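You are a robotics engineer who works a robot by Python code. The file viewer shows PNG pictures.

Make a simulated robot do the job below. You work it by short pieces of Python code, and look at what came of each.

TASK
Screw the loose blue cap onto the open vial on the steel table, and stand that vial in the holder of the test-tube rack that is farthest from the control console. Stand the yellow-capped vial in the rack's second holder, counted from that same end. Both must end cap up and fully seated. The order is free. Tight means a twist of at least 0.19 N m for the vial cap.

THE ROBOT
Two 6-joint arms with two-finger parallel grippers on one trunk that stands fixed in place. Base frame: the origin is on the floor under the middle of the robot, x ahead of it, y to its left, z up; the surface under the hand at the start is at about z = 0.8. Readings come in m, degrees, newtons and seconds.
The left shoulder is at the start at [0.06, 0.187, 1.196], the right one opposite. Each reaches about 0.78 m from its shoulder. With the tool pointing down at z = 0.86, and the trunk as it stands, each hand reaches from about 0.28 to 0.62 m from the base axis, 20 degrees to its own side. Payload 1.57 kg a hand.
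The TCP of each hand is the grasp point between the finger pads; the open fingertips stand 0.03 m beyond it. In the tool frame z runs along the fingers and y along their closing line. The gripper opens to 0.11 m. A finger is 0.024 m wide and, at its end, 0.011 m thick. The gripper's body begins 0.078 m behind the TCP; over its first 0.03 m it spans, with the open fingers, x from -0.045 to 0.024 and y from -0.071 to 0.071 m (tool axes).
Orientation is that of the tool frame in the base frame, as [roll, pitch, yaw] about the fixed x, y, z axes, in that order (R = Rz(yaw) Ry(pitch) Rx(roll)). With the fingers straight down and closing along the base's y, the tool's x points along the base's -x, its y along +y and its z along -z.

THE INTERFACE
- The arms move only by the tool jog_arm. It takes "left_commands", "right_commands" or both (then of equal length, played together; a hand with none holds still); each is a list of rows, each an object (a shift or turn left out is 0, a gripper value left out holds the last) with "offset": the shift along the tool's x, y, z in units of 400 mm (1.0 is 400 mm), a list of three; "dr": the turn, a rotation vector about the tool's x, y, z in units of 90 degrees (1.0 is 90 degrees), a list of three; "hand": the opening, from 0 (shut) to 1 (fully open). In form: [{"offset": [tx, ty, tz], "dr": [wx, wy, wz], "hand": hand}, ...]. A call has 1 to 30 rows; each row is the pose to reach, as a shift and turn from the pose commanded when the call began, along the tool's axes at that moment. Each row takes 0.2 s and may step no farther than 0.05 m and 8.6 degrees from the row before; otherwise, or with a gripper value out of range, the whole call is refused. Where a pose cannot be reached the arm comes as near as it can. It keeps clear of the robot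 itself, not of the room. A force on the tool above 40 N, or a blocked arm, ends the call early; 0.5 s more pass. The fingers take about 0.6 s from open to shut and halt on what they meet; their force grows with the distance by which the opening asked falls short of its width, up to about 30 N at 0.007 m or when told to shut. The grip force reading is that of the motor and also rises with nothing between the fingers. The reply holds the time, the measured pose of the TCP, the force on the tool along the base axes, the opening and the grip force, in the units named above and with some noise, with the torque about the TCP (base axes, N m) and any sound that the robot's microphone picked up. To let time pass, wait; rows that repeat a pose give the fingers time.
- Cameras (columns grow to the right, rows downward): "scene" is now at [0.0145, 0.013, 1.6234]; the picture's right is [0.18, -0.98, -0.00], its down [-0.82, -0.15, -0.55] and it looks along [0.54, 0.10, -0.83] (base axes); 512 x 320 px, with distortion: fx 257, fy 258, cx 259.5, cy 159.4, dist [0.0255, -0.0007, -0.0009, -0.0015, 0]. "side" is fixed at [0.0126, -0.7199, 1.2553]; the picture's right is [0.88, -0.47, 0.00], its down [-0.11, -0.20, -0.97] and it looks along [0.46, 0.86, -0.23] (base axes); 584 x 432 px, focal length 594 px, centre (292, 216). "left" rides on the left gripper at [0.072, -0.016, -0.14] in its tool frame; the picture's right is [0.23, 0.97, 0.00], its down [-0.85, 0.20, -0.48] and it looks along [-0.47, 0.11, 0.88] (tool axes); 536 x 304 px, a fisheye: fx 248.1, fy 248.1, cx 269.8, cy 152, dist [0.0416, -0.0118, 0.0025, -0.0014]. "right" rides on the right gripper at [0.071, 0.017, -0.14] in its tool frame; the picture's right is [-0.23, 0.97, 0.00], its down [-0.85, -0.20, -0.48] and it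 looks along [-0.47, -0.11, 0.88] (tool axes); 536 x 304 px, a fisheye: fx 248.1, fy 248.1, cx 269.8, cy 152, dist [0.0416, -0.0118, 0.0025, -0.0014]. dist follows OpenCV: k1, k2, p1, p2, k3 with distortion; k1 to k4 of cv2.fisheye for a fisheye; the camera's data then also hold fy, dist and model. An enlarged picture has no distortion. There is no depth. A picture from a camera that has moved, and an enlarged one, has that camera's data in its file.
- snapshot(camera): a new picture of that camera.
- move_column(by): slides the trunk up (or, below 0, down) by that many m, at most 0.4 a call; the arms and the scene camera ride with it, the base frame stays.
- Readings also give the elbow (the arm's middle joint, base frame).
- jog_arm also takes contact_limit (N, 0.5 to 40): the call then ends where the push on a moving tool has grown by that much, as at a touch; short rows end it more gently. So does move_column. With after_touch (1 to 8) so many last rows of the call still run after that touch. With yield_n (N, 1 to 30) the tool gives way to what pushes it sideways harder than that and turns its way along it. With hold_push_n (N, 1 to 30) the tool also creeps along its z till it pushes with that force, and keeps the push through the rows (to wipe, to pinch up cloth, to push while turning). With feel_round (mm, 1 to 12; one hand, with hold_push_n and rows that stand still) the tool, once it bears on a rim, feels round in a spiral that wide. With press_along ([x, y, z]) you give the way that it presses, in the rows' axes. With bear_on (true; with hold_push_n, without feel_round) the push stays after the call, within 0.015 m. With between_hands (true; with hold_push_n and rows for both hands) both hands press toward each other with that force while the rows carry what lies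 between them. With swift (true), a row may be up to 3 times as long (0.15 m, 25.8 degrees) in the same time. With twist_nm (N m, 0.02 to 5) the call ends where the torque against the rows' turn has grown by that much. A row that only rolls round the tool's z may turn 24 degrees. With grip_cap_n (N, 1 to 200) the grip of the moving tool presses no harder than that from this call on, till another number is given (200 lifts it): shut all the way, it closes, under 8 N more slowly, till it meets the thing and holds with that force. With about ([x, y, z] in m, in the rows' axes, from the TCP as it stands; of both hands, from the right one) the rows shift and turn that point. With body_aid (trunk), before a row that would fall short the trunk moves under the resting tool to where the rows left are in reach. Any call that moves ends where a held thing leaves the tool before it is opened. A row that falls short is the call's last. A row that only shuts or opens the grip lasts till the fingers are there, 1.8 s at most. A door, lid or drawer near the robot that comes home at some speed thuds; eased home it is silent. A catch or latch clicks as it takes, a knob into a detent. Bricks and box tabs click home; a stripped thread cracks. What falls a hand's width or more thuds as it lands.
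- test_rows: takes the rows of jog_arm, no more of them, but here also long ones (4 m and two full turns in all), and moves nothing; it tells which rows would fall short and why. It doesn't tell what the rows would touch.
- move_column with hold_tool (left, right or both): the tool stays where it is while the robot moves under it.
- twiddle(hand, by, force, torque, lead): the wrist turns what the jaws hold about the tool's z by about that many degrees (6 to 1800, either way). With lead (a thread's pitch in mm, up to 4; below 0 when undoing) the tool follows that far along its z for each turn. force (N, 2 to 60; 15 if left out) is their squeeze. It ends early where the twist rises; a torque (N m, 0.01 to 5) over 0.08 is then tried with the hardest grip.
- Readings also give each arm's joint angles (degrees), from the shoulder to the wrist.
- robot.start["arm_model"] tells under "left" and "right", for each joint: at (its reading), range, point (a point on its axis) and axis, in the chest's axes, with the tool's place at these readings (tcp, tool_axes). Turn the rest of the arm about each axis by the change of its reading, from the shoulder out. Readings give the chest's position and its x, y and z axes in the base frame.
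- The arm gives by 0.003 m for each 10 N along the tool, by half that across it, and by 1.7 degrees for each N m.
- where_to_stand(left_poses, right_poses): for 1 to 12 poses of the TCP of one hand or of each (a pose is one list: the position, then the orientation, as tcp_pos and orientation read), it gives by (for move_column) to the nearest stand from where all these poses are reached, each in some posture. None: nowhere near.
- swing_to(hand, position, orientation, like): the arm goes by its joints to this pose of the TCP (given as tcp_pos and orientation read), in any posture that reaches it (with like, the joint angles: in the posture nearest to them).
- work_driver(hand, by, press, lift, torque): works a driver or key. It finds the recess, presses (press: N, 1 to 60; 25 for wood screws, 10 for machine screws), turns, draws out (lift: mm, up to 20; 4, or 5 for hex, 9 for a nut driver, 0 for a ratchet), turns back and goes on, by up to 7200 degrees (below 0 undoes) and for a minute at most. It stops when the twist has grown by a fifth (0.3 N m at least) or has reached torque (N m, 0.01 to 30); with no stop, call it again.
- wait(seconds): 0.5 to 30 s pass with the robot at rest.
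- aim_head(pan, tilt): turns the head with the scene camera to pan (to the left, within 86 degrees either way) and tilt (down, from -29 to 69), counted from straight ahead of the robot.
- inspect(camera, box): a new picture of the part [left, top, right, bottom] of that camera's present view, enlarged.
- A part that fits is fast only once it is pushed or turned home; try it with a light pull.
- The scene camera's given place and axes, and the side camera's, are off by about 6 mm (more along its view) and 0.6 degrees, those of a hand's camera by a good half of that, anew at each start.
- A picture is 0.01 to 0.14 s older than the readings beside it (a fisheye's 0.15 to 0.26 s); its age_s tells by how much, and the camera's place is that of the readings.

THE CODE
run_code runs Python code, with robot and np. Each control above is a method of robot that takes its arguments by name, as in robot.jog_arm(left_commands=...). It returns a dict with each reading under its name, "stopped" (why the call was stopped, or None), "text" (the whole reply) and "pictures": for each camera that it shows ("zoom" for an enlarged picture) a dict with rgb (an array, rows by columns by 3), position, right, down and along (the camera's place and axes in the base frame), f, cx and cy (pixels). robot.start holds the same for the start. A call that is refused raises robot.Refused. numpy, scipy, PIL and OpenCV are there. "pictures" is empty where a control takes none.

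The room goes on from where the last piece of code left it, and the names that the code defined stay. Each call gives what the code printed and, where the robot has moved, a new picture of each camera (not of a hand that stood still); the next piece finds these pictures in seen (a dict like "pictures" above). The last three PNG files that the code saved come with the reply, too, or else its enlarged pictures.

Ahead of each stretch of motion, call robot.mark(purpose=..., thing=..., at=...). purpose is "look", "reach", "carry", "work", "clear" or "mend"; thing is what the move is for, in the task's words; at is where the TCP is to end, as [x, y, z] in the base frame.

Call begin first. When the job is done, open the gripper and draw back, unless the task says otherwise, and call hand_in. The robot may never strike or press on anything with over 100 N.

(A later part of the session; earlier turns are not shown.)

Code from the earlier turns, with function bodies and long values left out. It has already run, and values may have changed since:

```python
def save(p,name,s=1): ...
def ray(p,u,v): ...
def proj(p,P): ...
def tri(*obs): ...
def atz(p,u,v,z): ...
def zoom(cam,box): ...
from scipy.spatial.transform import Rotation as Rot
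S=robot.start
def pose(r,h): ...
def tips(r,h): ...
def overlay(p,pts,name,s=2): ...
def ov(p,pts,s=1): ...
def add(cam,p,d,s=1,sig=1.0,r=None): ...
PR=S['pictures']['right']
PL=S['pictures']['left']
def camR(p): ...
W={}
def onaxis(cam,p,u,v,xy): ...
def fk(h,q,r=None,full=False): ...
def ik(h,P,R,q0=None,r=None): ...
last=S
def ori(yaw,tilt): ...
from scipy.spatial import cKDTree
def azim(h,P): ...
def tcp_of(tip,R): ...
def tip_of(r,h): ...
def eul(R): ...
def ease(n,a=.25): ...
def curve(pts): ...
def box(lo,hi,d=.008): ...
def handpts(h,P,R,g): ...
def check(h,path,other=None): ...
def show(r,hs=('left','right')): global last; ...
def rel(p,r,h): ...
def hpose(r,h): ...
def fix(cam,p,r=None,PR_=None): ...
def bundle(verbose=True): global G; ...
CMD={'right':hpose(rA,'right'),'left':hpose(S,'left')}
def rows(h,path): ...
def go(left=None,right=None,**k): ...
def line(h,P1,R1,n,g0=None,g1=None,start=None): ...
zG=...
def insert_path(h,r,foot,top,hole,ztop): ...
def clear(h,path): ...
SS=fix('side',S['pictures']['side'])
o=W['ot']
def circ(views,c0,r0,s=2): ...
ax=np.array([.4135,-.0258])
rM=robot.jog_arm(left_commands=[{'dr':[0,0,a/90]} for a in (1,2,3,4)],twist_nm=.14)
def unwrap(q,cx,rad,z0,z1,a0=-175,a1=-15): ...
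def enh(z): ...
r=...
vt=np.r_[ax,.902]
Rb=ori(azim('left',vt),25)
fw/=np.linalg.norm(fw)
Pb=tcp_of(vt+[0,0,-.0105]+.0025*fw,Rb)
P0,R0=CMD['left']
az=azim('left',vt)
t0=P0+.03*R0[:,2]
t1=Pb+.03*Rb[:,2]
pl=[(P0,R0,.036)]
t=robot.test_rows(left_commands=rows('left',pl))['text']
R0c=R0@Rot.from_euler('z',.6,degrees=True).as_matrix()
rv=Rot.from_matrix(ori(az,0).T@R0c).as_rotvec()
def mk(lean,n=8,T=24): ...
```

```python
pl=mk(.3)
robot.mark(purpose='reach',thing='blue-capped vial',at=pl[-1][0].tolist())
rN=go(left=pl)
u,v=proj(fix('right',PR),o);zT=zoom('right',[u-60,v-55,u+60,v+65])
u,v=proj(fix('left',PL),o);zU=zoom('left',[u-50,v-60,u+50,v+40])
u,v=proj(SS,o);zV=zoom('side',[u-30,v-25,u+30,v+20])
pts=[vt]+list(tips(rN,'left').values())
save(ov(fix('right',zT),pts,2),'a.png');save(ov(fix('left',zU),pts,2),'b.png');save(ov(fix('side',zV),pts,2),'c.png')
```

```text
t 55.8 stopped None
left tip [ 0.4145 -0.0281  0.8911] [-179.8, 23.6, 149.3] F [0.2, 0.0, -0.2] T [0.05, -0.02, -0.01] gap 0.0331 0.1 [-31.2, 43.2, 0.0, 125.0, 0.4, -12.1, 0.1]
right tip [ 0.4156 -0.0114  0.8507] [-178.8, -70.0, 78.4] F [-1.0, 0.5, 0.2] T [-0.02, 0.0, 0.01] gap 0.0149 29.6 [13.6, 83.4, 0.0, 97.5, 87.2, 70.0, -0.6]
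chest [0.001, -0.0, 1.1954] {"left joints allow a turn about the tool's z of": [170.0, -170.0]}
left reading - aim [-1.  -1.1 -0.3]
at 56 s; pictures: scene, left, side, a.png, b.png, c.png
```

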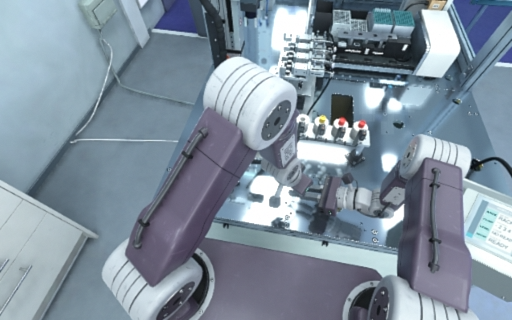

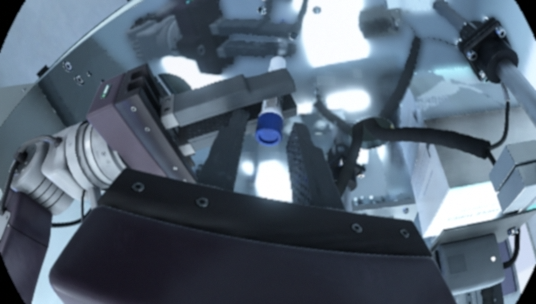

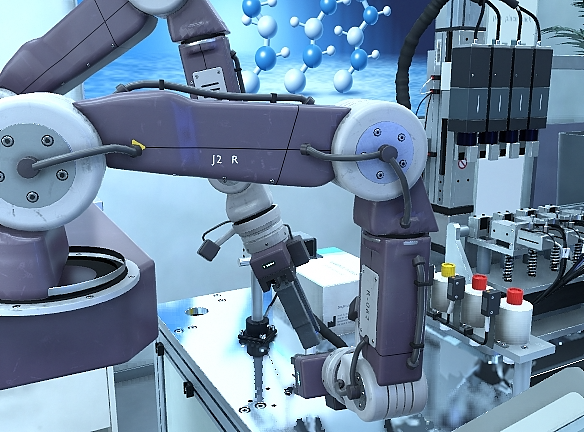

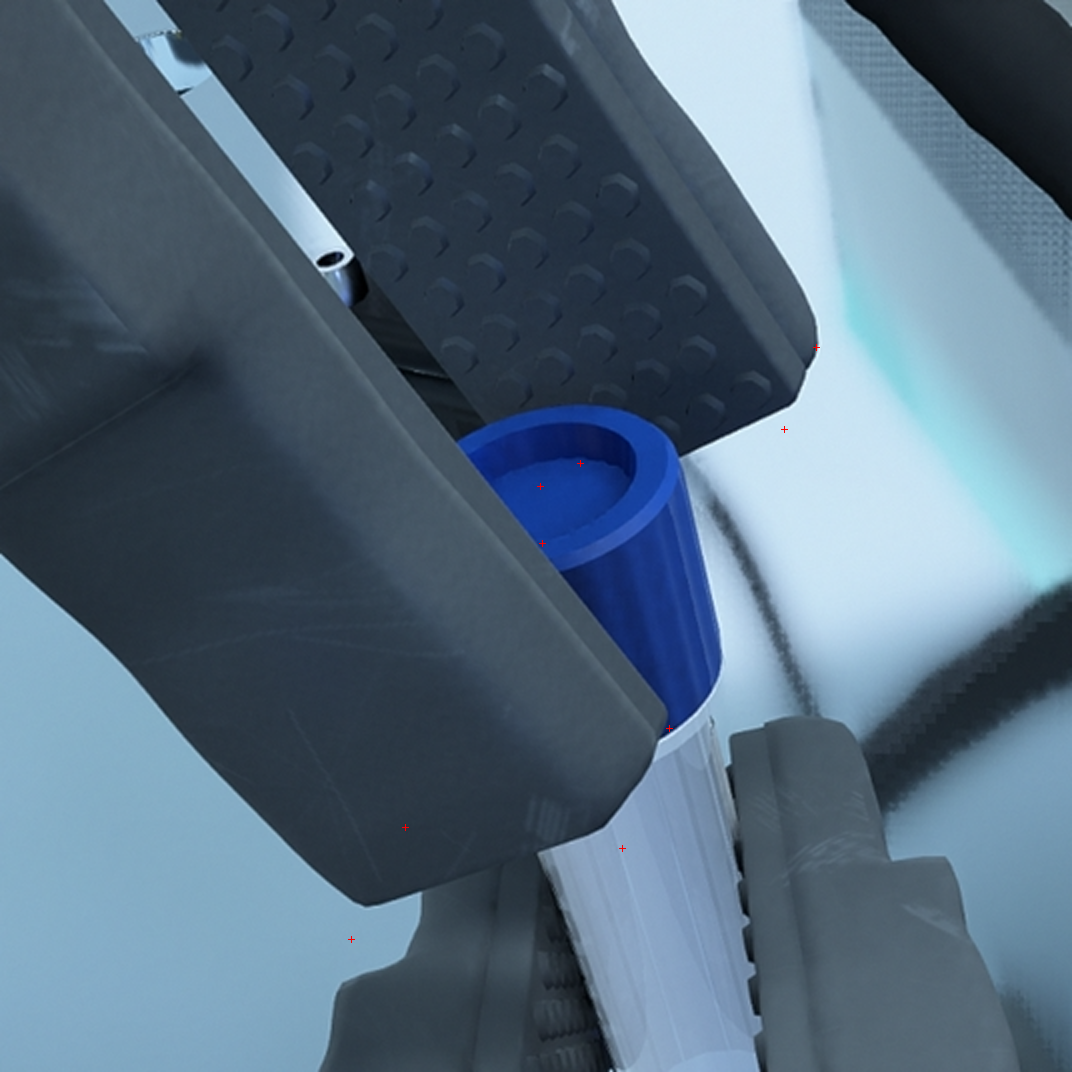

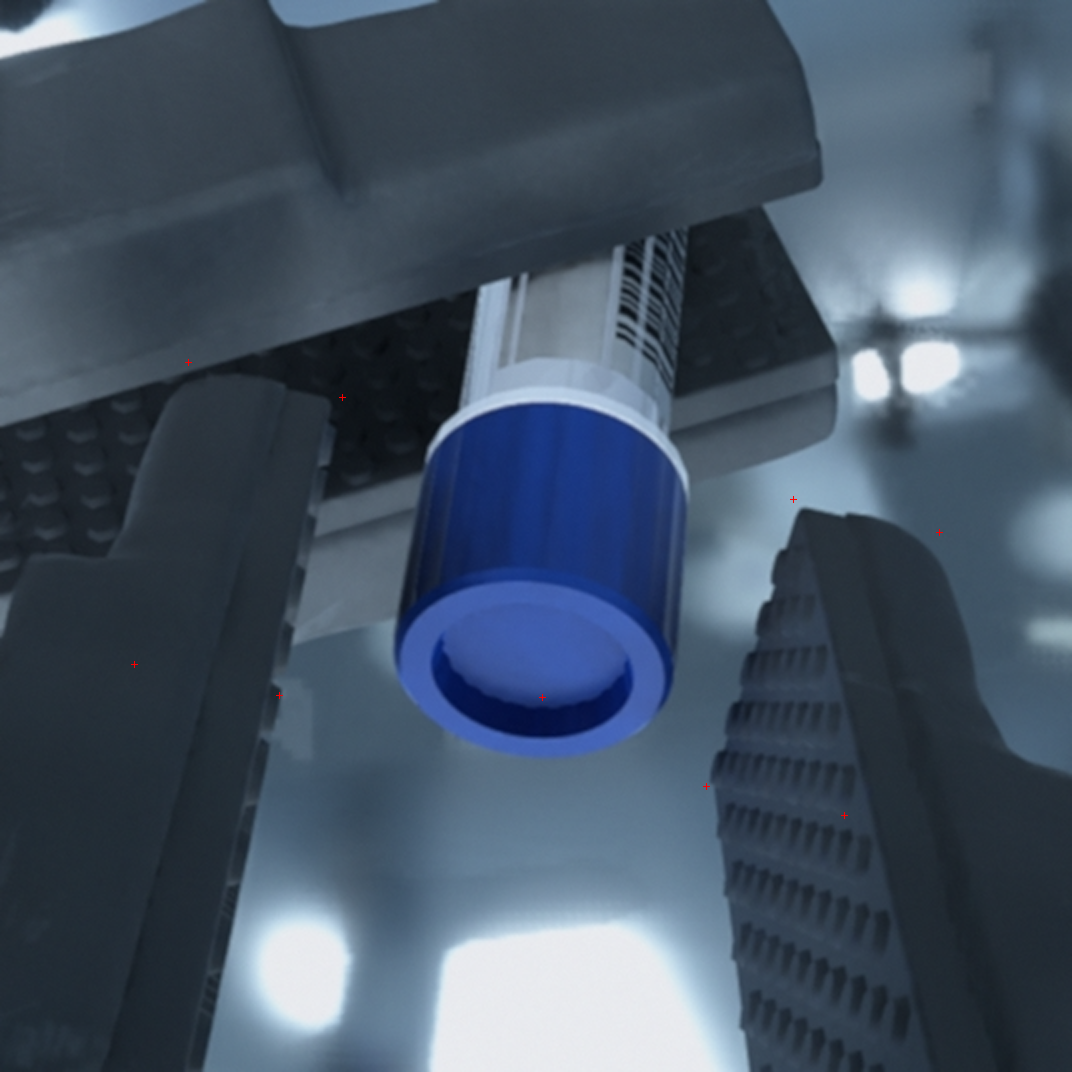

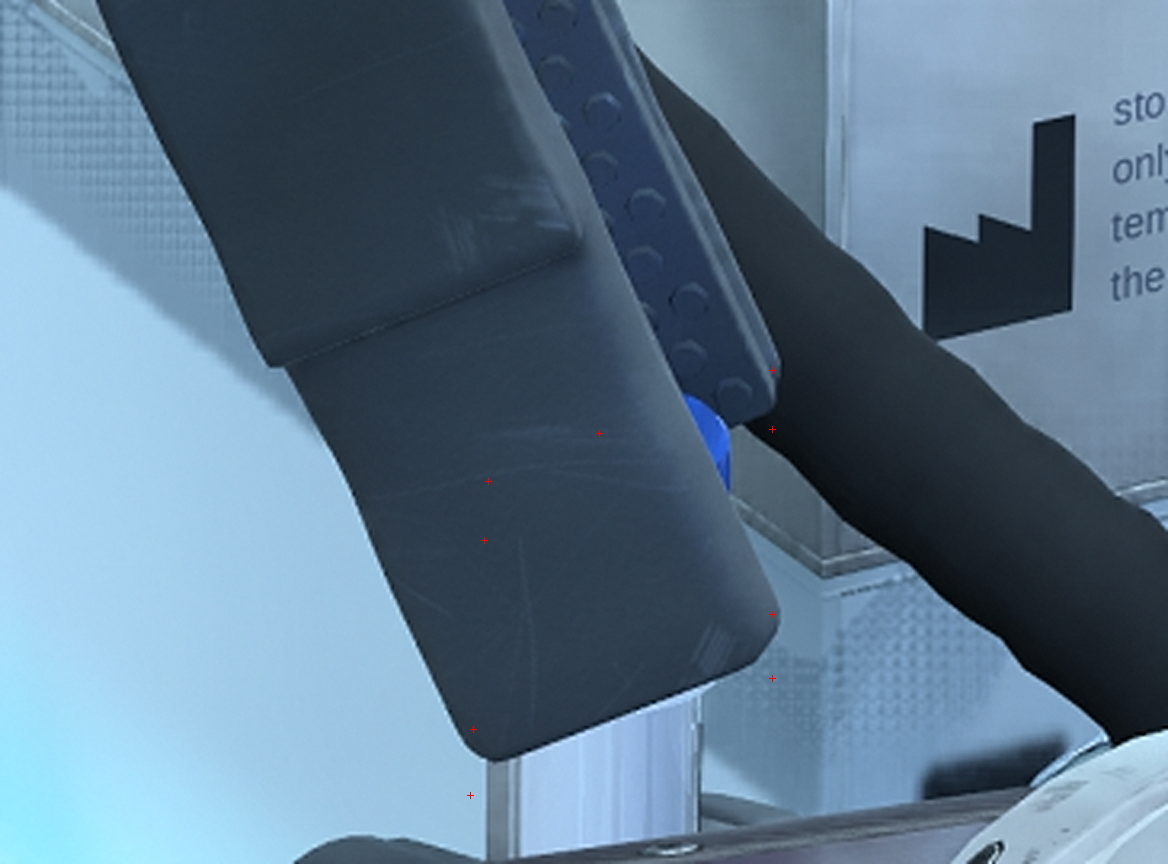

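```python
Pb,Rb=CMD['left']
rO=go(left=[(Pb,Rb,0.)])
CMD['right']=pose(rN,'right');Ph_,Rh_=CMD['right']
if abs(rO['left_finger_gap']-.019)<.002:
    robot.mark(purpose='clear',thing='blue-capped vial',at=(Ph_-.028*Rh_[:,2]).tolist())
    rP=go(right=[(Ph_,Rh_,.05)]+line('right',Ph_-.03*Rh_[:,2],Rh_,3,.05,.05))
    u,v=proj(fix('left',PL),o);zU=zoom('left',[u-55,v-85,u+55,v+25]);save(zU,'a.png',1.5)
```

```text
t 56.4 stopped None
left tip [ 0.4147 -0.0287  0.8914] [-179.5, 24.0, 149.5] F [1.5, 0.3, -0.2] T [0.04, -0.03, 0.08] gap 0.0194 30.5 [-31.0, 43.2, 0.0, 125.2, -1.4, -12.5, 1.9]
right tip [ 0.4154 -0.0116  0.8509] [-179.0, -70.3, 78.5] F [-1.0, -0.6, 0.0] T [0.05, -0.04, 0.0] gap 0.0149 30.0 [13.6, 83.4, 0.0, 97.5, 87.2, 70.0, -0.7]
chest [0.0011, -0.0, 1.1954] {'left_mean force': [0.38, 0.18, 0.37], 'right_mean force': [-0.22, -0.3, -0.24], "left joints allow a turn about the tool's z of": [170.0, -170.0]}
left reading - aim [-0.9 -1.5 -0.1]
t 58.3 stopped None
left tip [ 0.4149 -0.0291  0.8913] [-179.5, 24.0, 149.5] F [0.0, 0.1, 0.4] T [0.0, -0.02, -0.02] gap 0.0194 29.5 [-31.1, 43.2, 0.0, 125.2, -1.5, -12.5, 1.9]
right tip [ 0.4095 -0.0387  0.8614] [-178.9, -70.1, 78.2] F [0.9, 0.8, -0.3] T [0.01, 0.02, -0.03] gap 0.0499 0.1 [18.7, 81.4, 0.0, 98.9, 81.9, 70.0, 0.0]
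chest [0.001, -0.0004, 1.1954] {"right joints allow a turn about the tool's z of": [170.0, -170.0]}
right reading - aim [-1.1  0.4  0.3]
at 58 s; pictures: scene, right, left, side, a.png
```

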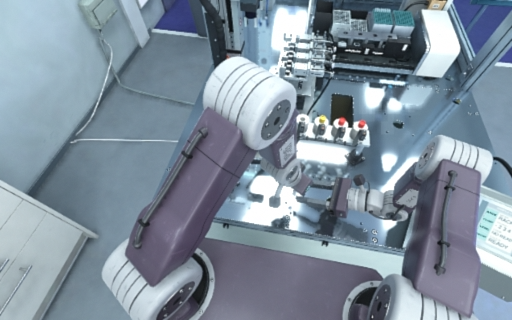

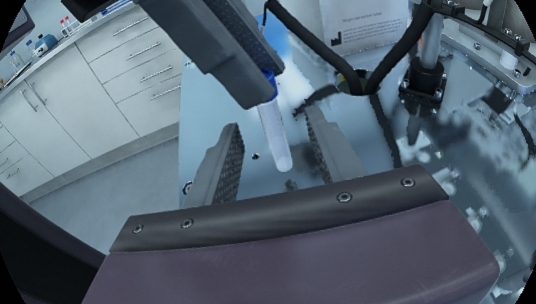

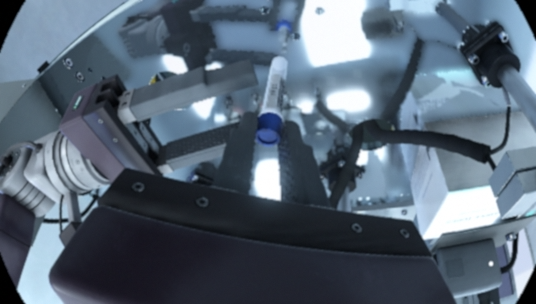

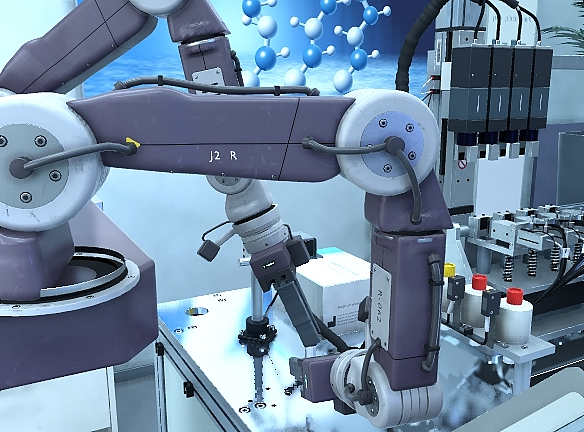

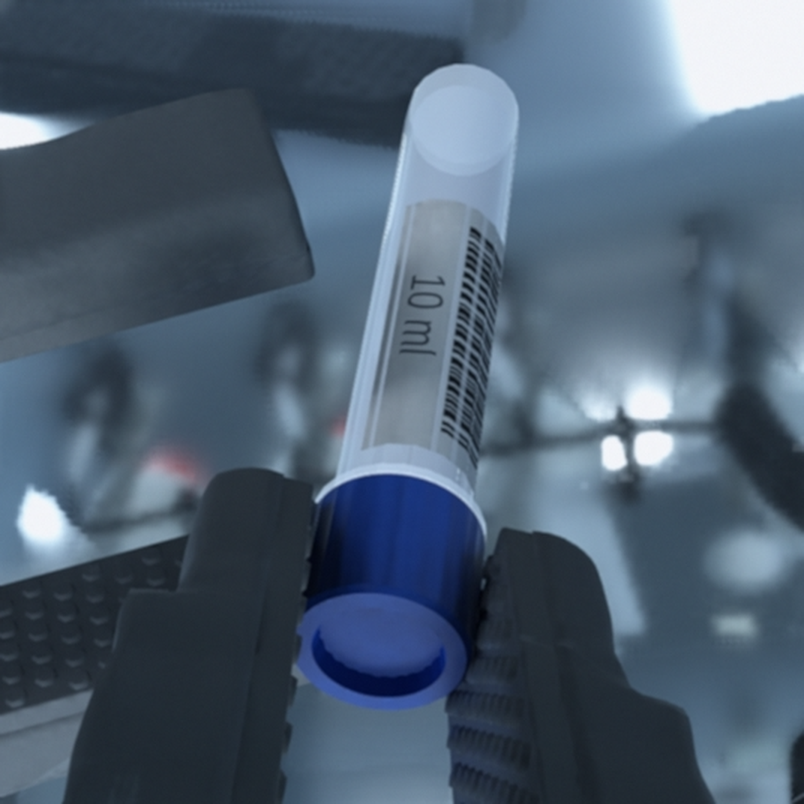

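```python
Pb=np.mean([pose(x,'left')[0] for x in (rO,rP)]+[CMD['left'][0]],0);Rb=CMD['left'][1];CMD['left']=(Pb,Rb)
b0=np.r_[ax,.8003];h1=W['h1']
botT=Rb.T@(b0-Pb);topT=Rb.T@(vt-Pb)
c,s=curve([b0,b0+[.002,.001,.04],[.435,-.022,.925],[.5,-.019,1.008],[.55,-.017,1.024],[.59,h1[1],1.024],h1+[-.002,0,.04],h1+[0,0,.012]])
N=24
def mkl(lean):
    pl=[]
    for u in ease(N,.2):
        b=c(u);R=Rot.from_rotvec(fw*np.radians(lean)*np.sin(np.pi*u**.6)).as_matrix()@ori(azim('left',b),24);pl.append((b-R@botT,R,None))
    return pl
P0,R0=CMD['right'];qa=np.array(last['right_joint angles']);Re=ori(-3,0);te=np.array([.40,-.21,1.22]);qe,_=ik('right',tcp_of(te,Re),Re,S['right_joint angles'])
cr,s=curve([P0+.03*R0[:,2],[.41,-.045,.90],[.41,-.09,.98],[.405,-.17,1.09],te])
pr=[(P0,R0,None)]*2
for u in ease(N-2,.2):
    R=Rot.from_matrix(fk('right',qa+(qe-qa)*u)[1]).as_matrix();pr.append((tcp_of(cr(u),R),R,.05+.06*u))
check('left',pl,pr);check('right',pr,pl);clear('left',pl);clear('right',pr)
print(max(np.degrees(Rot.from_matrix(a[1].T@b[1]).magnitude()) for a,b in zip(pr,pr[1:])))
print('vial to right hand',[round(cKDTree(handpts('right',b[0],b[1],b[2] or .05)).query(np.linspace(a[0]+a[1]@botT,a[0]+a[1]@topT,15))[0].min()-.008,3).item() for a,b in zip(pl,pr)])
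for lean in (-.6,-.3,0,.3,.6,.9):
    print(lean,robot.test_rows(left_commands=rows('left',mkl(lean)),right_commands=rows('right',pr))['text'][:150])
```

```text
0 [ 0.413 -0.025  0.889] [-30.9  51.    0.   94.2   0.1  35.  -40. ] 0.0 hands 0.013
1 [ 0.413 -0.025  0.889] [-30.9  50.1   0.   96.4   0.1  32.4 -37.7] 0.0 hands 0.012
2 [ 0.414 -0.025  0.89 ] [-31.   48.2   0.  101.3   0.   26.  -32. ] 0.0 hands 0.009
3 [ 0.414 -0.026  0.89 ] [-31.1  46.4   0.  106.4  -0.3  19.  -25.6] 0.0 hands 0.003
4 [ 0.414 -0.026  0.89 ] [-31.2  45.    0.  111.1  -1.1  11.9 -18.8] 0.0 hands 0.004
5 [ 0.415 -0.026  0.891] [-31.2  44.1   0.  115.6  -3.6   4.8 -10.1] 0.0 hands 0.006
6 [ 0.415 -0.027  0.891] [-31.2  43.5   0.  119.8   6.2  -2.5 -13.9] 0.0 hands 0.015
7 [ 0.416 -0.027  0.891] [-31.1  43.4   0.  123.4   0.7  -9.4  -2.9] 0.0 hands 0.028
8 [ 0.416 -0.027  0.892] [-31.1  43.4   0.  124.8   0.1 -12.3   0. ] 0.0 hands 0.043
0 [ 0.41  -0.039  0.861] [18.9 81.3  0.  98.4 81.4 70.   0.7] 0.0 hands 0.011
1 [ 0.41  -0.039  0.861] [18.9 81.3  0.  98.4 81.4 70.   0.7] 0.0 hands 0.011
2 [ 0.41  -0.039  0.865] [18.9 80.7  0.  98.5 80.7 70.2  0.3] 0.0 hands 0.009
3 [ 0.41  -0.04   0.876] [18.8 78.8  0.  98.4 78.3 70.7 -0.2] 0.0 hands 0.003
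4 [ 0.41  -0.043  0.892] [18.8 75.9  0.  98.  74.4 71.4 -0.6] 0.0 hands 0.004
5 [ 0.41  -0.048  0.911] [18.7 72.5  0.  97.  69.7 72.5 -0.7] 0.0 hands 0.006
6 [ 0.41  -0.057  0.93 ] [18.9 69.   0.  95.4 64.3 73.9 -0.5] 0.0 hands 0.015
7 [ 0.41  -0.069  0.949] [19.2 65.6  0.  93.4 59.  75.7 -0.3] 0.0 hands 0.028
8 [ 0.41  -0.082  0.967] [19.3 62.2  0.  91.3 53.9 77.7 -0.1] 0.0 hands 0.043
Traceback (most recent call last):
  File "code45", line 17, in <module>
    check('left',pl,pr);check('right',pr,pl);clear('left',pl);clear('right',pr)
                        ~~~~~^^^^^^^^^^^^^^^
  File "code9", line 34, in check
    oo=handpts(o,*pose(last,o),last[o+'_finger_gap']) if other is None else handpts(o,other[i][0],other[i][1],other[i][2] or .03)
                                                                                      ~~~~~^^^
IndexError: list index out of range
at 58 s; pictures: none, as the robot has not moved
```

```python
pl=mkl(0)
check('left',pl,pr);check('right',pr,pl);clear('left',pl);clear('right',pr)
print(max(np.degrees(Rot.from_matrix(a[1].T@b[1]).magnitude()) for a,b in zip(pr,pr[1:])))
print('vial to right hand',[round(cKDTree(handpts('right',b[0],b[1],b[2] or .05)).query(np.linspace(a[0]+a[1]@botT,a[0]+a[1]@topT,15))[0].min()-.008,3).item() for a,b in zip(pl,pr)])
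for lean in (-.6,-.3,0,.3,.6,.9):
    print(lean,robot.test_rows(left_commands=rows('left',mkl(lean)),right_commands=rows('right',pr))['text'][:150])
```

```text
0 [ 0.415 -0.028  0.894] [-31.3  42.9   0.  124.9   0.6 -11.8  -0.2] 0.0 hands 0.013
1 [ 0.415 -0.028  0.903] [-31.2  41.1   0.  125.3   0.6 -10.4  -0.3] 0.0 hands 0.021
2 [ 0.416 -0.028  0.917] [-31.1  38.4   0.  125.6   0.8  -8.   -0.5] 0.0 hands 0.033
3 [ 0.417 -0.027  0.934] [-31.   35.2   0.  125.6   1.3  -4.9  -1. ] 0.0 hands 0.04
4 [ 0.42  -0.027  0.952] [-30.8  31.9   0.  125.2   5.2  -1.2  -4.9] 0.0 hands 0.047
5 [ 0.423 -0.026  0.971] [-30.4  28.9   0.  124.3  -2.2   2.8   2.5] 0.0 hands 0.045
6 [ 0.428 -0.025  0.99 ] [-30.   26.2   0.  122.8  -0.9   7.    1.2] 0.0 hands 0.043
7 [ 0.434 -0.025  1.007] [-29.6  24.    0.  120.8  -0.5  11.1   0.8] 0.0 hands 0.041
8 [ 0.44  -0.024  1.024] [-29.1  22.3   0.  118.5  -0.4  15.1   0.7] 0.0 hands 0.038
9 [ 0.449 -0.024  1.041] [-28.5  21.2   0.  115.4  -0.3  19.4   0.6] 0.0 hands 0.037
10 [ 0.459 -0.023  1.058] [-27.8  20.6   0.  111.6  -0.2  23.8   0.5] 0.0 hands 0.042
11 [ 0.472 -0.022  1.074] [-27.   20.7   0.  107.1  -0.2  28.1   0.4] 0.0 hands 0.053
12 [ 0.485 -0.022  1.087] [-26.2  21.5   0.  102.4  -0.2  32.1   0.4] 0.0 hands 0.068
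13 [ 0.5   -0.021  1.098] [-25.4  22.9   0.   97.5  -0.1  35.5   0.4] 0.0 hands 0.082
14 [ 0.515 -0.021  1.106] [-24.5  25.    0.   92.3  -0.1  38.7   0.3] 0.0 hands 0.097
15 [ 0.534 -0.02   1.112] [-23.6  27.8   0.   86.1  -0.1  42.1   0.3] 0.0 hands 0.109
16 [ 0.552 -0.019  1.115] [-22.7  31.2   0.   79.7  -0.1  45.1   0.3] 0.0 hands 0.111
17 [ 0.571 -0.019  1.115] [-21.9  35.    0.   73.1  -0.1  47.9   0.3] 0.0 hands 0.113
18 [ 0.59  -0.018  1.115] [-21.2  39.1   0.   65.6  -0.1  51.2   0.3] 0.0 hands 0.122
19 [ 0.61  -0.018  1.11 ] [-20.5  44.3   0.   57.2  -0.1  54.5   0.3] 0.0 hands 0.128
20 [ 0.62  -0.018  1.099] [-20.2  47.3   0.   53.9  -0.1  54.8   0.3] 0.0 hands 0.13
21 [ 0.621 -0.018  1.087] [-20.1  48.    0.   55.4  -0.1  52.6   0.3] 0.0 hands 0.128
22 [ 0.622 -0.018  1.077] [-20.1  48.5   0.   56.8  -0.1  50.7   0.3] 0.0 hands 0.126
23 [ 0.622 -0.018  1.073] [-20.1  48.6   0.   57.3  -0.1  50.    0.3] 0.0 hands 0.125
0 [ 0.41  -0.039  0.861] [18.9 81.3  0.  98.4 81.4 70.   0.7] 0.0 hands 0.013
1 [ 0.41  -0.039  0.861] [18.9 81.3  0.  98.4 81.4 70.   0.7] 0.0 hands 0.02
2 [ 0.41  -0.039  0.865] [18.9 80.7  0.  98.5 80.7 70.2  0.3] 0.0 hands 0.03
3 [ 0.41  -0.04   0.876] [18.8 78.8  0.  98.4 78.3 70.7 -0.2] 0.0 hands 0.038
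4 [ 0.41  -0.043  0.892] [18.8 75.9  0.  98.  74.4 71.4 -0.6] 0.0 hands 0.044
5 [ 0.41  -0.048  0.911] [18.7 72.5  0.  97.  69.7 72.5 -0.7] 0.0 hands 0.044
6 [ 0.41  -0.057  0.93 ] [18.9 69.   0.  95.4 64.3 73.9 -0.5] 0.0 hands 0.042
7 [ 0.41  -0.069  0.949] [19.2 65.6  0.  93.4 59.  75.7 -0.3] 0.0 hands 0.04
8 [ 0.41  -0.082  0.967] [19.3 62.2  0.  91.3 53.9 77.7 -0.1] 0.0 hands 0.036
9 [ 0.41  -0.093  0.985] [19.1 58.8  0.  89.2 49.3 79.7 -0.2] 0.0 hands 0.034
10 [ 0.41  -0.106  1.003] [18.9 55.5  0.  87.2 44.8 81.6 -0.5] 0.0 hands 0.038
11 [ 0.409 -0.12   1.02 ] [18.7 52.1  0.  85.3 40.4 83.5 -1.1] 0.0 hands 0.048
12 [ 0.408 -0.134  1.036] [18.4 48.7  0.  83.7 36.2 85.1 -2. ] 0.0 hands 0.062
13 [ 0.407 -0.147  1.053] [17.9 45.1  0.  82.5 32.1 86.4 -2.9] 0.0 hands 0.077
14 [ 0.406 -0.16   1.071] [17.2 41.3  0.  81.7 28.3 87.3 -3.9] 0.0 hands 0.092
15 [ 0.405 -0.169  1.089] [16.1 37.3  0.  81.3 24.6 87.8 -4.5] 0.0 hands 0.109
16 [ 0.404 -0.178  1.108] [14.8 33.1  0.  81.1 20.9 88.1 -4.9] 0.0 hands 0.111
17 [ 0.403 -0.185  1.127] [13.3 28.9  0.  81.  17.3 88.2 -5. ] 0.0 hands 0.113
18 [ 0.403 -0.193  1.148] [11.6 24.7  0.  81.  13.6 88.2 -4.8] 0.0 hands 0.122
19 [ 0.402 -0.199  1.168] [ 9.7 20.6  0.  81.1  9.8 88.1 -4.2] 0.0 hands 0.128
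20 [ 0.401 -0.204  1.188] [ 7.6 16.8  0.  81.   6.1 88.  -3.2] 0.0 hands 0.13
21 [ 0.401 -0.208  1.205] [ 5.7 13.8  0.  81.   2.9 87.9 -2.1] 0.0 hands 0.128
22 [ 0.4   -0.209  1.216] [ 4.3 11.9  0.  80.9  0.8 87.9 -1.1] 0.0 hands 0.126
23 [ 0.4  -0.21  1.22] [ 3.8 11.3  0.  80.8  0.  87.9 -0.8] 0.0 hands 0.125
left {'rack': (np.float64(0.072), 23), 'table': (np.float64(0.09), 0), 'console': (np.float64(0.314), 0), 'vial': (np.float64(0.003), 0), 'post': (np.float64(0.045), 1)}
right {'rack': (np.float64(0.059), 8), 'table': (np.float64(0.05), 0), 'console': (np.float64(0.022), 4), 'vial': (np.float64(0.016), 0), 'post': (np.float64(0.121), 5)}
6.832304971283959
vial to right hand [0.019, 0.018, 0.018, 0.017, 0.016, 0.017, 0.02, 0.028, 0.033, 0.04, 0.051, 0.066, 0.081, 0.097, 0.114, 0.133, 0.152, 0.173, 0.195, 0.221, 0.24, 0.254, 0.264, 0.268]
-0.6 left hand would fall short: row 6, 7, 8, 9, 10 (row 6: the arm can't take that pose from this posture; short by 0.017 m and 0.0 degrees; another postu
-0.3 left hand would fall short: row 6, 7 (row 6: the arm can't take that pose from this posture; short by 0.016 m and 0.0 degrees; another posture of the 
0 every row is in reach
0.3 every row is in reach
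0.6 left hand would fall short: row 6, 7 (row 6: the arm can't take that pose from this posture; short by 0.016 m and 0.0 degrees; another posture of the 
0.9 left hand would fall short: row 6, 7, 8, 9, 10, 11 (row 6: the arm can't take that pose from this posture; short by 0.017 m and 0.0 degrees; another p
at 58 s; pictures: scene, side
```

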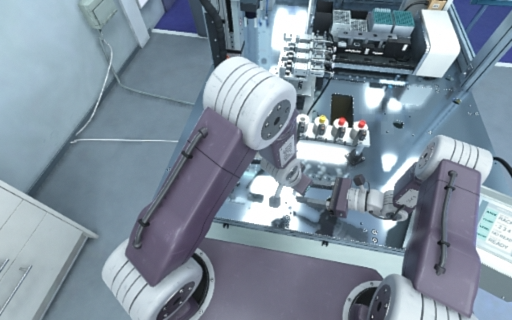

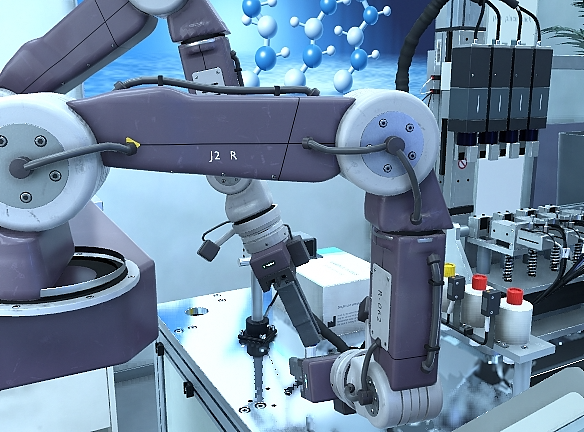

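```python
pl=mkl(.15)
pr=[(P0,R0,None)]*4
for u in ease(N-4,.2):
    R=Rot.from_matrix(fk('right',qa+(qe-qa)*u)[1]).as_matrix();pr.append((tcp_of(cr(u),R),R,.05+.06*u))
clear('right',pr)
t=robot.test_rows(left_commands=rows('left',pl),right_commands=rows('right',pr))['text'];print(t)
if 'every row' in t:
    robot.mark(purpose='carry',thing='blue-capped vial',at=(pl[-1][0]-[0,0,.096]).tolist())
    rQ=go(left=pl,right=pr)
    u,v=proj(fix('left',PL),h1)
    zG=zoom('left',[u-65,v-25,u+45,v+95])
    zG2=zoom('left',[u-120,v-60,u+20,v+40])
    u,v=proj(SS,h1)
    zH=zoom('side',[u-50,v-85,u+50,v+15])
    P,R=CMD['left'];pts=[W['h2'],h1,W['r3'],P+R@botT,P+R@topT]
    save(ov(fix('left',zG),pts,2),'a.png');save(ov(fix('side',zH),pts+list(tips(rQ,'left').values()),2),'b.png');save(ov(fix('left',zG2),pts,2),'c.png')
```

```text
right {'rack': (np.float64(0.059), 9), 'table': (np.float64(0.05), 0), 'console': (np.float64(0.022), 6), 'vial': (np.float64(0.016), 0), 'post': (np.float64(0.121), 7)}
every row is in reach
t 63.7 stopped None
left tip [ 0.623  -0.0185  1.073 ] [-179.8, 23.8, 160.2] F [-0.7, -0.2, -0.2] T [-0.03, 0.0, 0.02] gap 0.0194 30.5 [-19.9, 48.4, 0.0, 57.7, 0.4, 49.9, -0.1]
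right tip [ 0.4    -0.2072  1.219 ] [-179.8, 0.0, 176.8] F [-1.4, 0.3, -0.5] T [0.05, 0.01, -0.01] gap 0.1088 0.0 [3.1, 10.7, 0.0, 81.8, -0.2, 87.4, 0.0]
chest [0.0011, 0.0002, 1.1954] {"left joints allow a turn about the tool's z of": [170.0, -170.0], "right joints allow a turn about the tool's z of": [170.0, -170.0]}
left reading - aim [ 1.5 -0.1  0. ]
right reading - aim [-0.   2.9 -1. ]
Traceback (most recent call last):
  File "code47", line 13, in <module>
    zG2=zoom('left',[u-120,v-60,u+20,v+40])
  File "code2", line 29, in zoom
    def zoom(cam,box): return robot.inspect(camera=cam,box=[int(round(b)) for b in box])['pictures']['zoom']
                              ~~~~~~~~~~~~~^^^^^^^^^^^^^^^^^^^^^^^^^^^^^^^^^^^^^^^^^^^^^
Refused: -3 is not a number from 0 to 304
at 64 s; pictures: scene, right, left, side, 137_zoom.png
```

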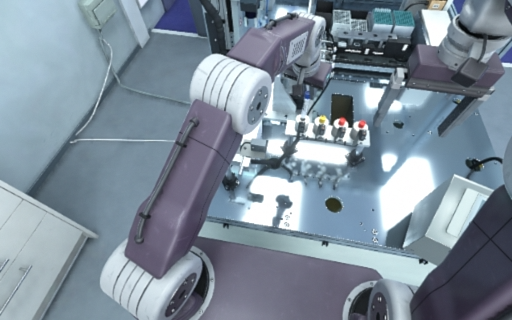

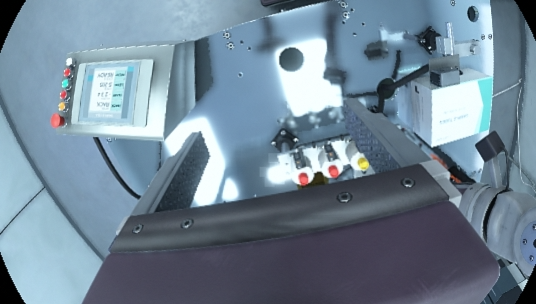

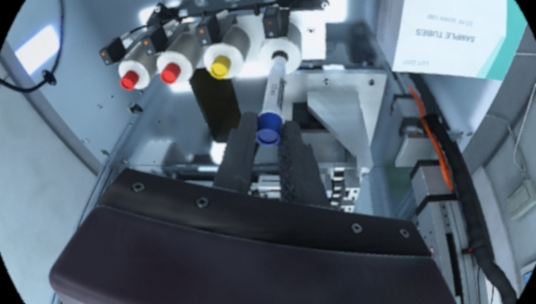

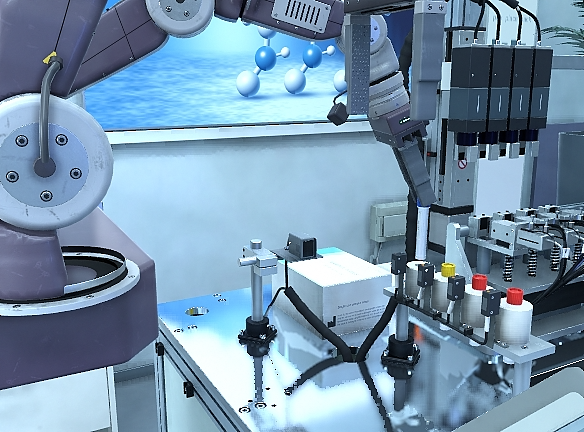

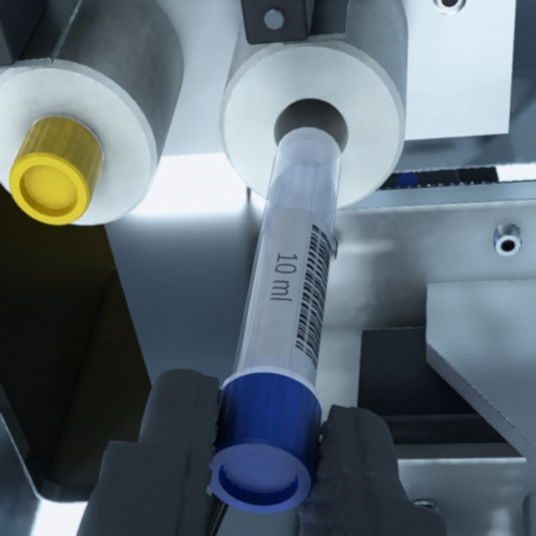

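```python
zG2=zoom('left',[255,32,305,82])
u,v=proj(SS,h1)
zH=zoom('side',[u-50,v-85,u+50,v+15])
P,R=CMD['left'];pts=[W['h2'],h1,W['r3'],P+R@botT,P+R@topT]
save(ov(fix('left',zG),pts,2),'a.png');save(ov(fix('side',zH),pts+list(tips(rQ,'left').values()),2),'b.png');save(ov(fix('left',zG2),pts,2),'c.png')
```

```text
at 64 s; pictures: a.png, b.png, c.png
```

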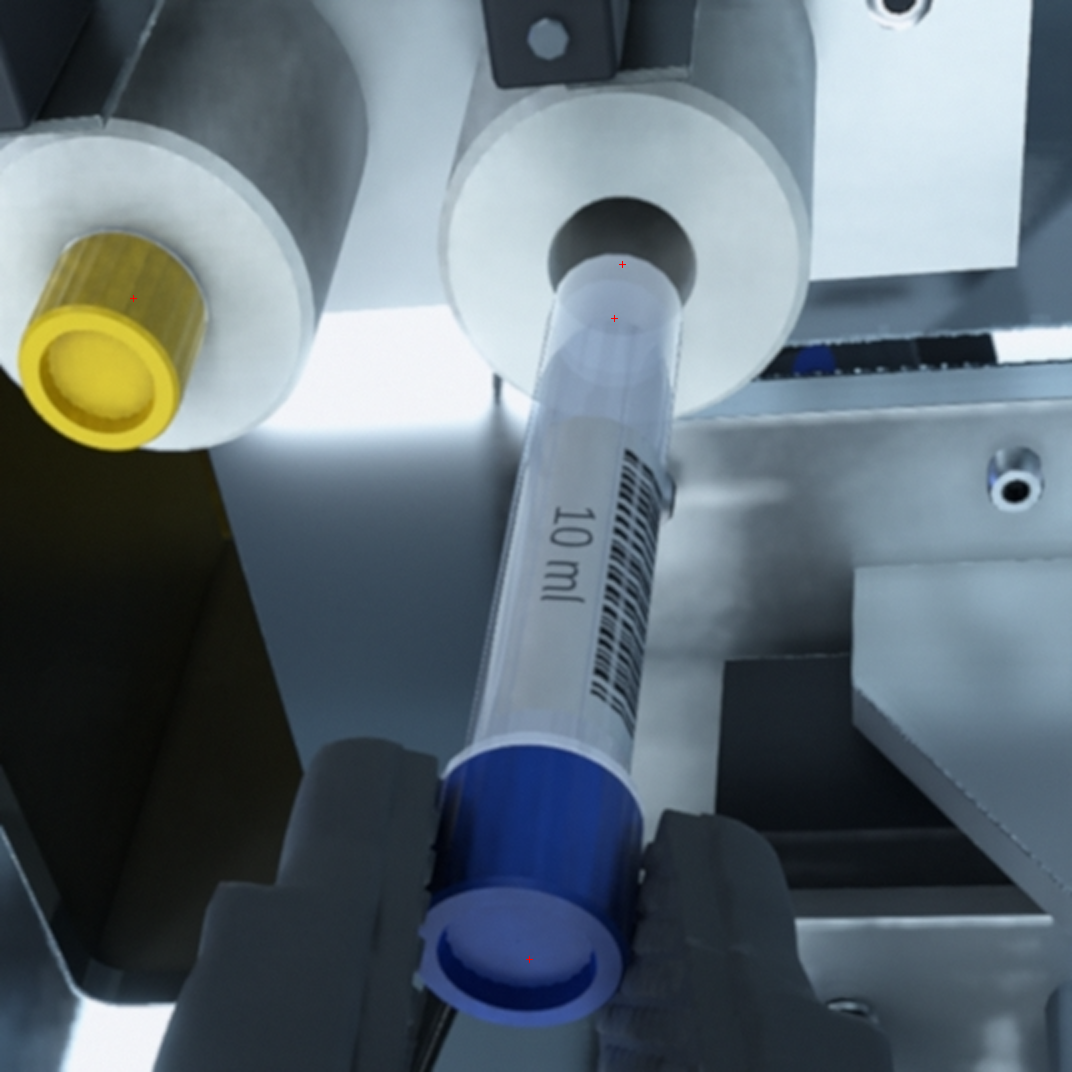

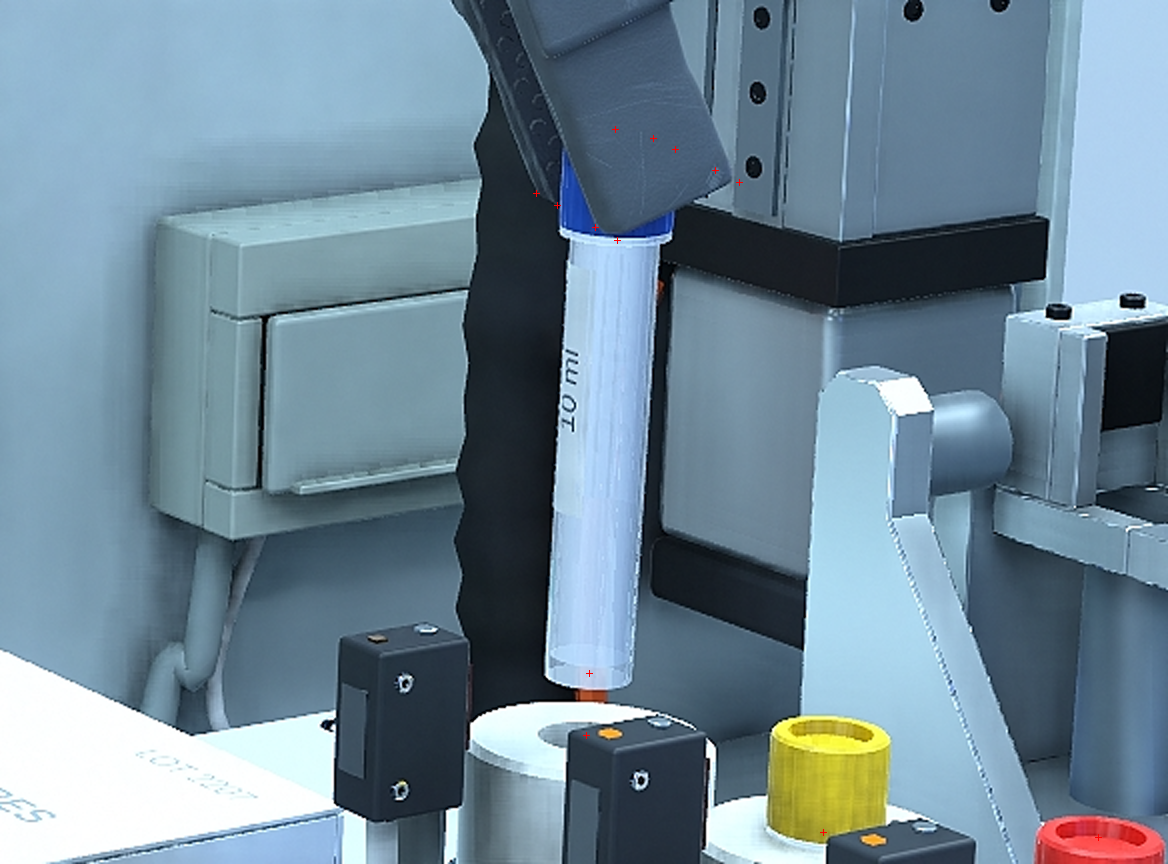

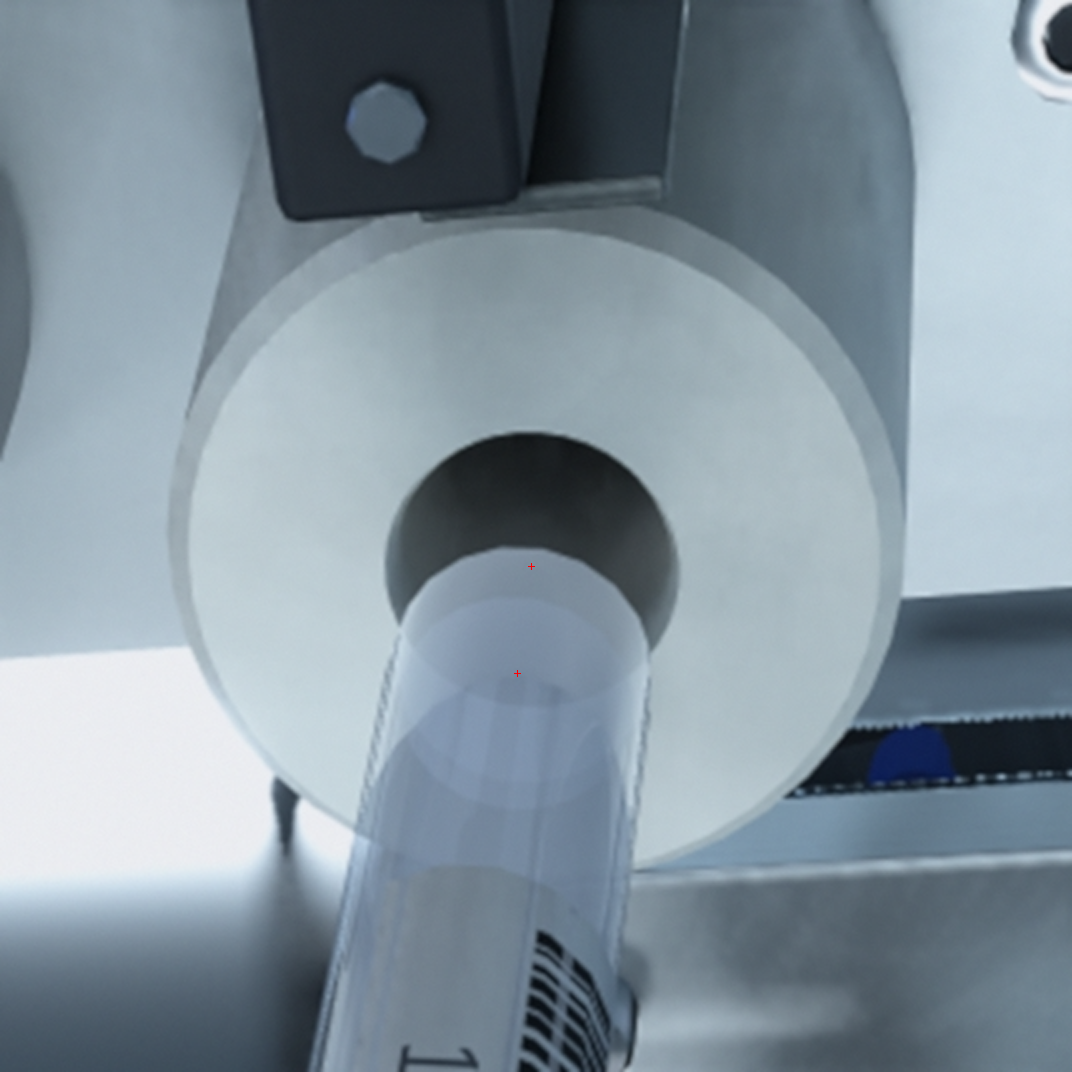

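```python
q1_,q2_,q3_=fix('left',zG2,rQ),fix('left',zG,rQ),fix('side',zH)
foot,e1=tri((q1_,261,332.5),(q3_,294,336.5));top,e2=tri((q2_,258.5,478.5),(q3_,309.5,66.5));hole,e3=tri((q1_,266,284),(q3_,293.5,368.5))
print(foot,e1,top,e2,hole,e3)
if np.linalg.norm((foot-hole)[:2])<.003 and np.linalg.norm((foot-top)[:2])<.003:
    path=insert_path('left',rQ,foot,top,hole,hole[2]+.018)
    robot.mark(purpose='carry',thing='blue-capped vial',at=path[-1][0].tolist())
    rR=go(left=path,contact_limit=5)
    zK=zoom('side',[380,235,500,335]);save(zK,'a.png',2)
    zL=zoom('left',[170,65,325,185]);save(zL,'b.png',1.5)
```

```text
[ 0.6193 -0.0161  0.9817] [0.0002, 0.0002] [ 0.6196 -0.0174  1.0832] [0.0001, 0.0001] [ 0.6199 -0.0163  0.9695] [0.0, 0.0]
t 68.5 stopped None
left tip [ 0.6245 -0.0168  0.9772] [-179.2, 24.3, 160.4] F [0.4, 0.2, 3.7] T [-0.06, -0.02, 0.01] gap 0.0194 30.1 [-19.5, 55.4, 0.0, 66.5, 1.6, 33.8, -1.4]
right tip [ 0.3996 -0.2074  1.219 ] [-179.9, 0.0, 176.8] F [-0.2, 0.1, -0.8] T [0.03, 0.0, 0.02] gap 0.1088 0.0 [3.2, 10.8, 0.0, 81.8, -0.2, 87.4, 0.0]
chest [0.0006, 0.0001, 1.1955] {"left joints allow a turn about the tool's z of": [170.0, -170.0]}
left reading - aim [1.2 0.7 1.9]
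at 69 s; pictures: scene, left, side, a.png, b.png
```

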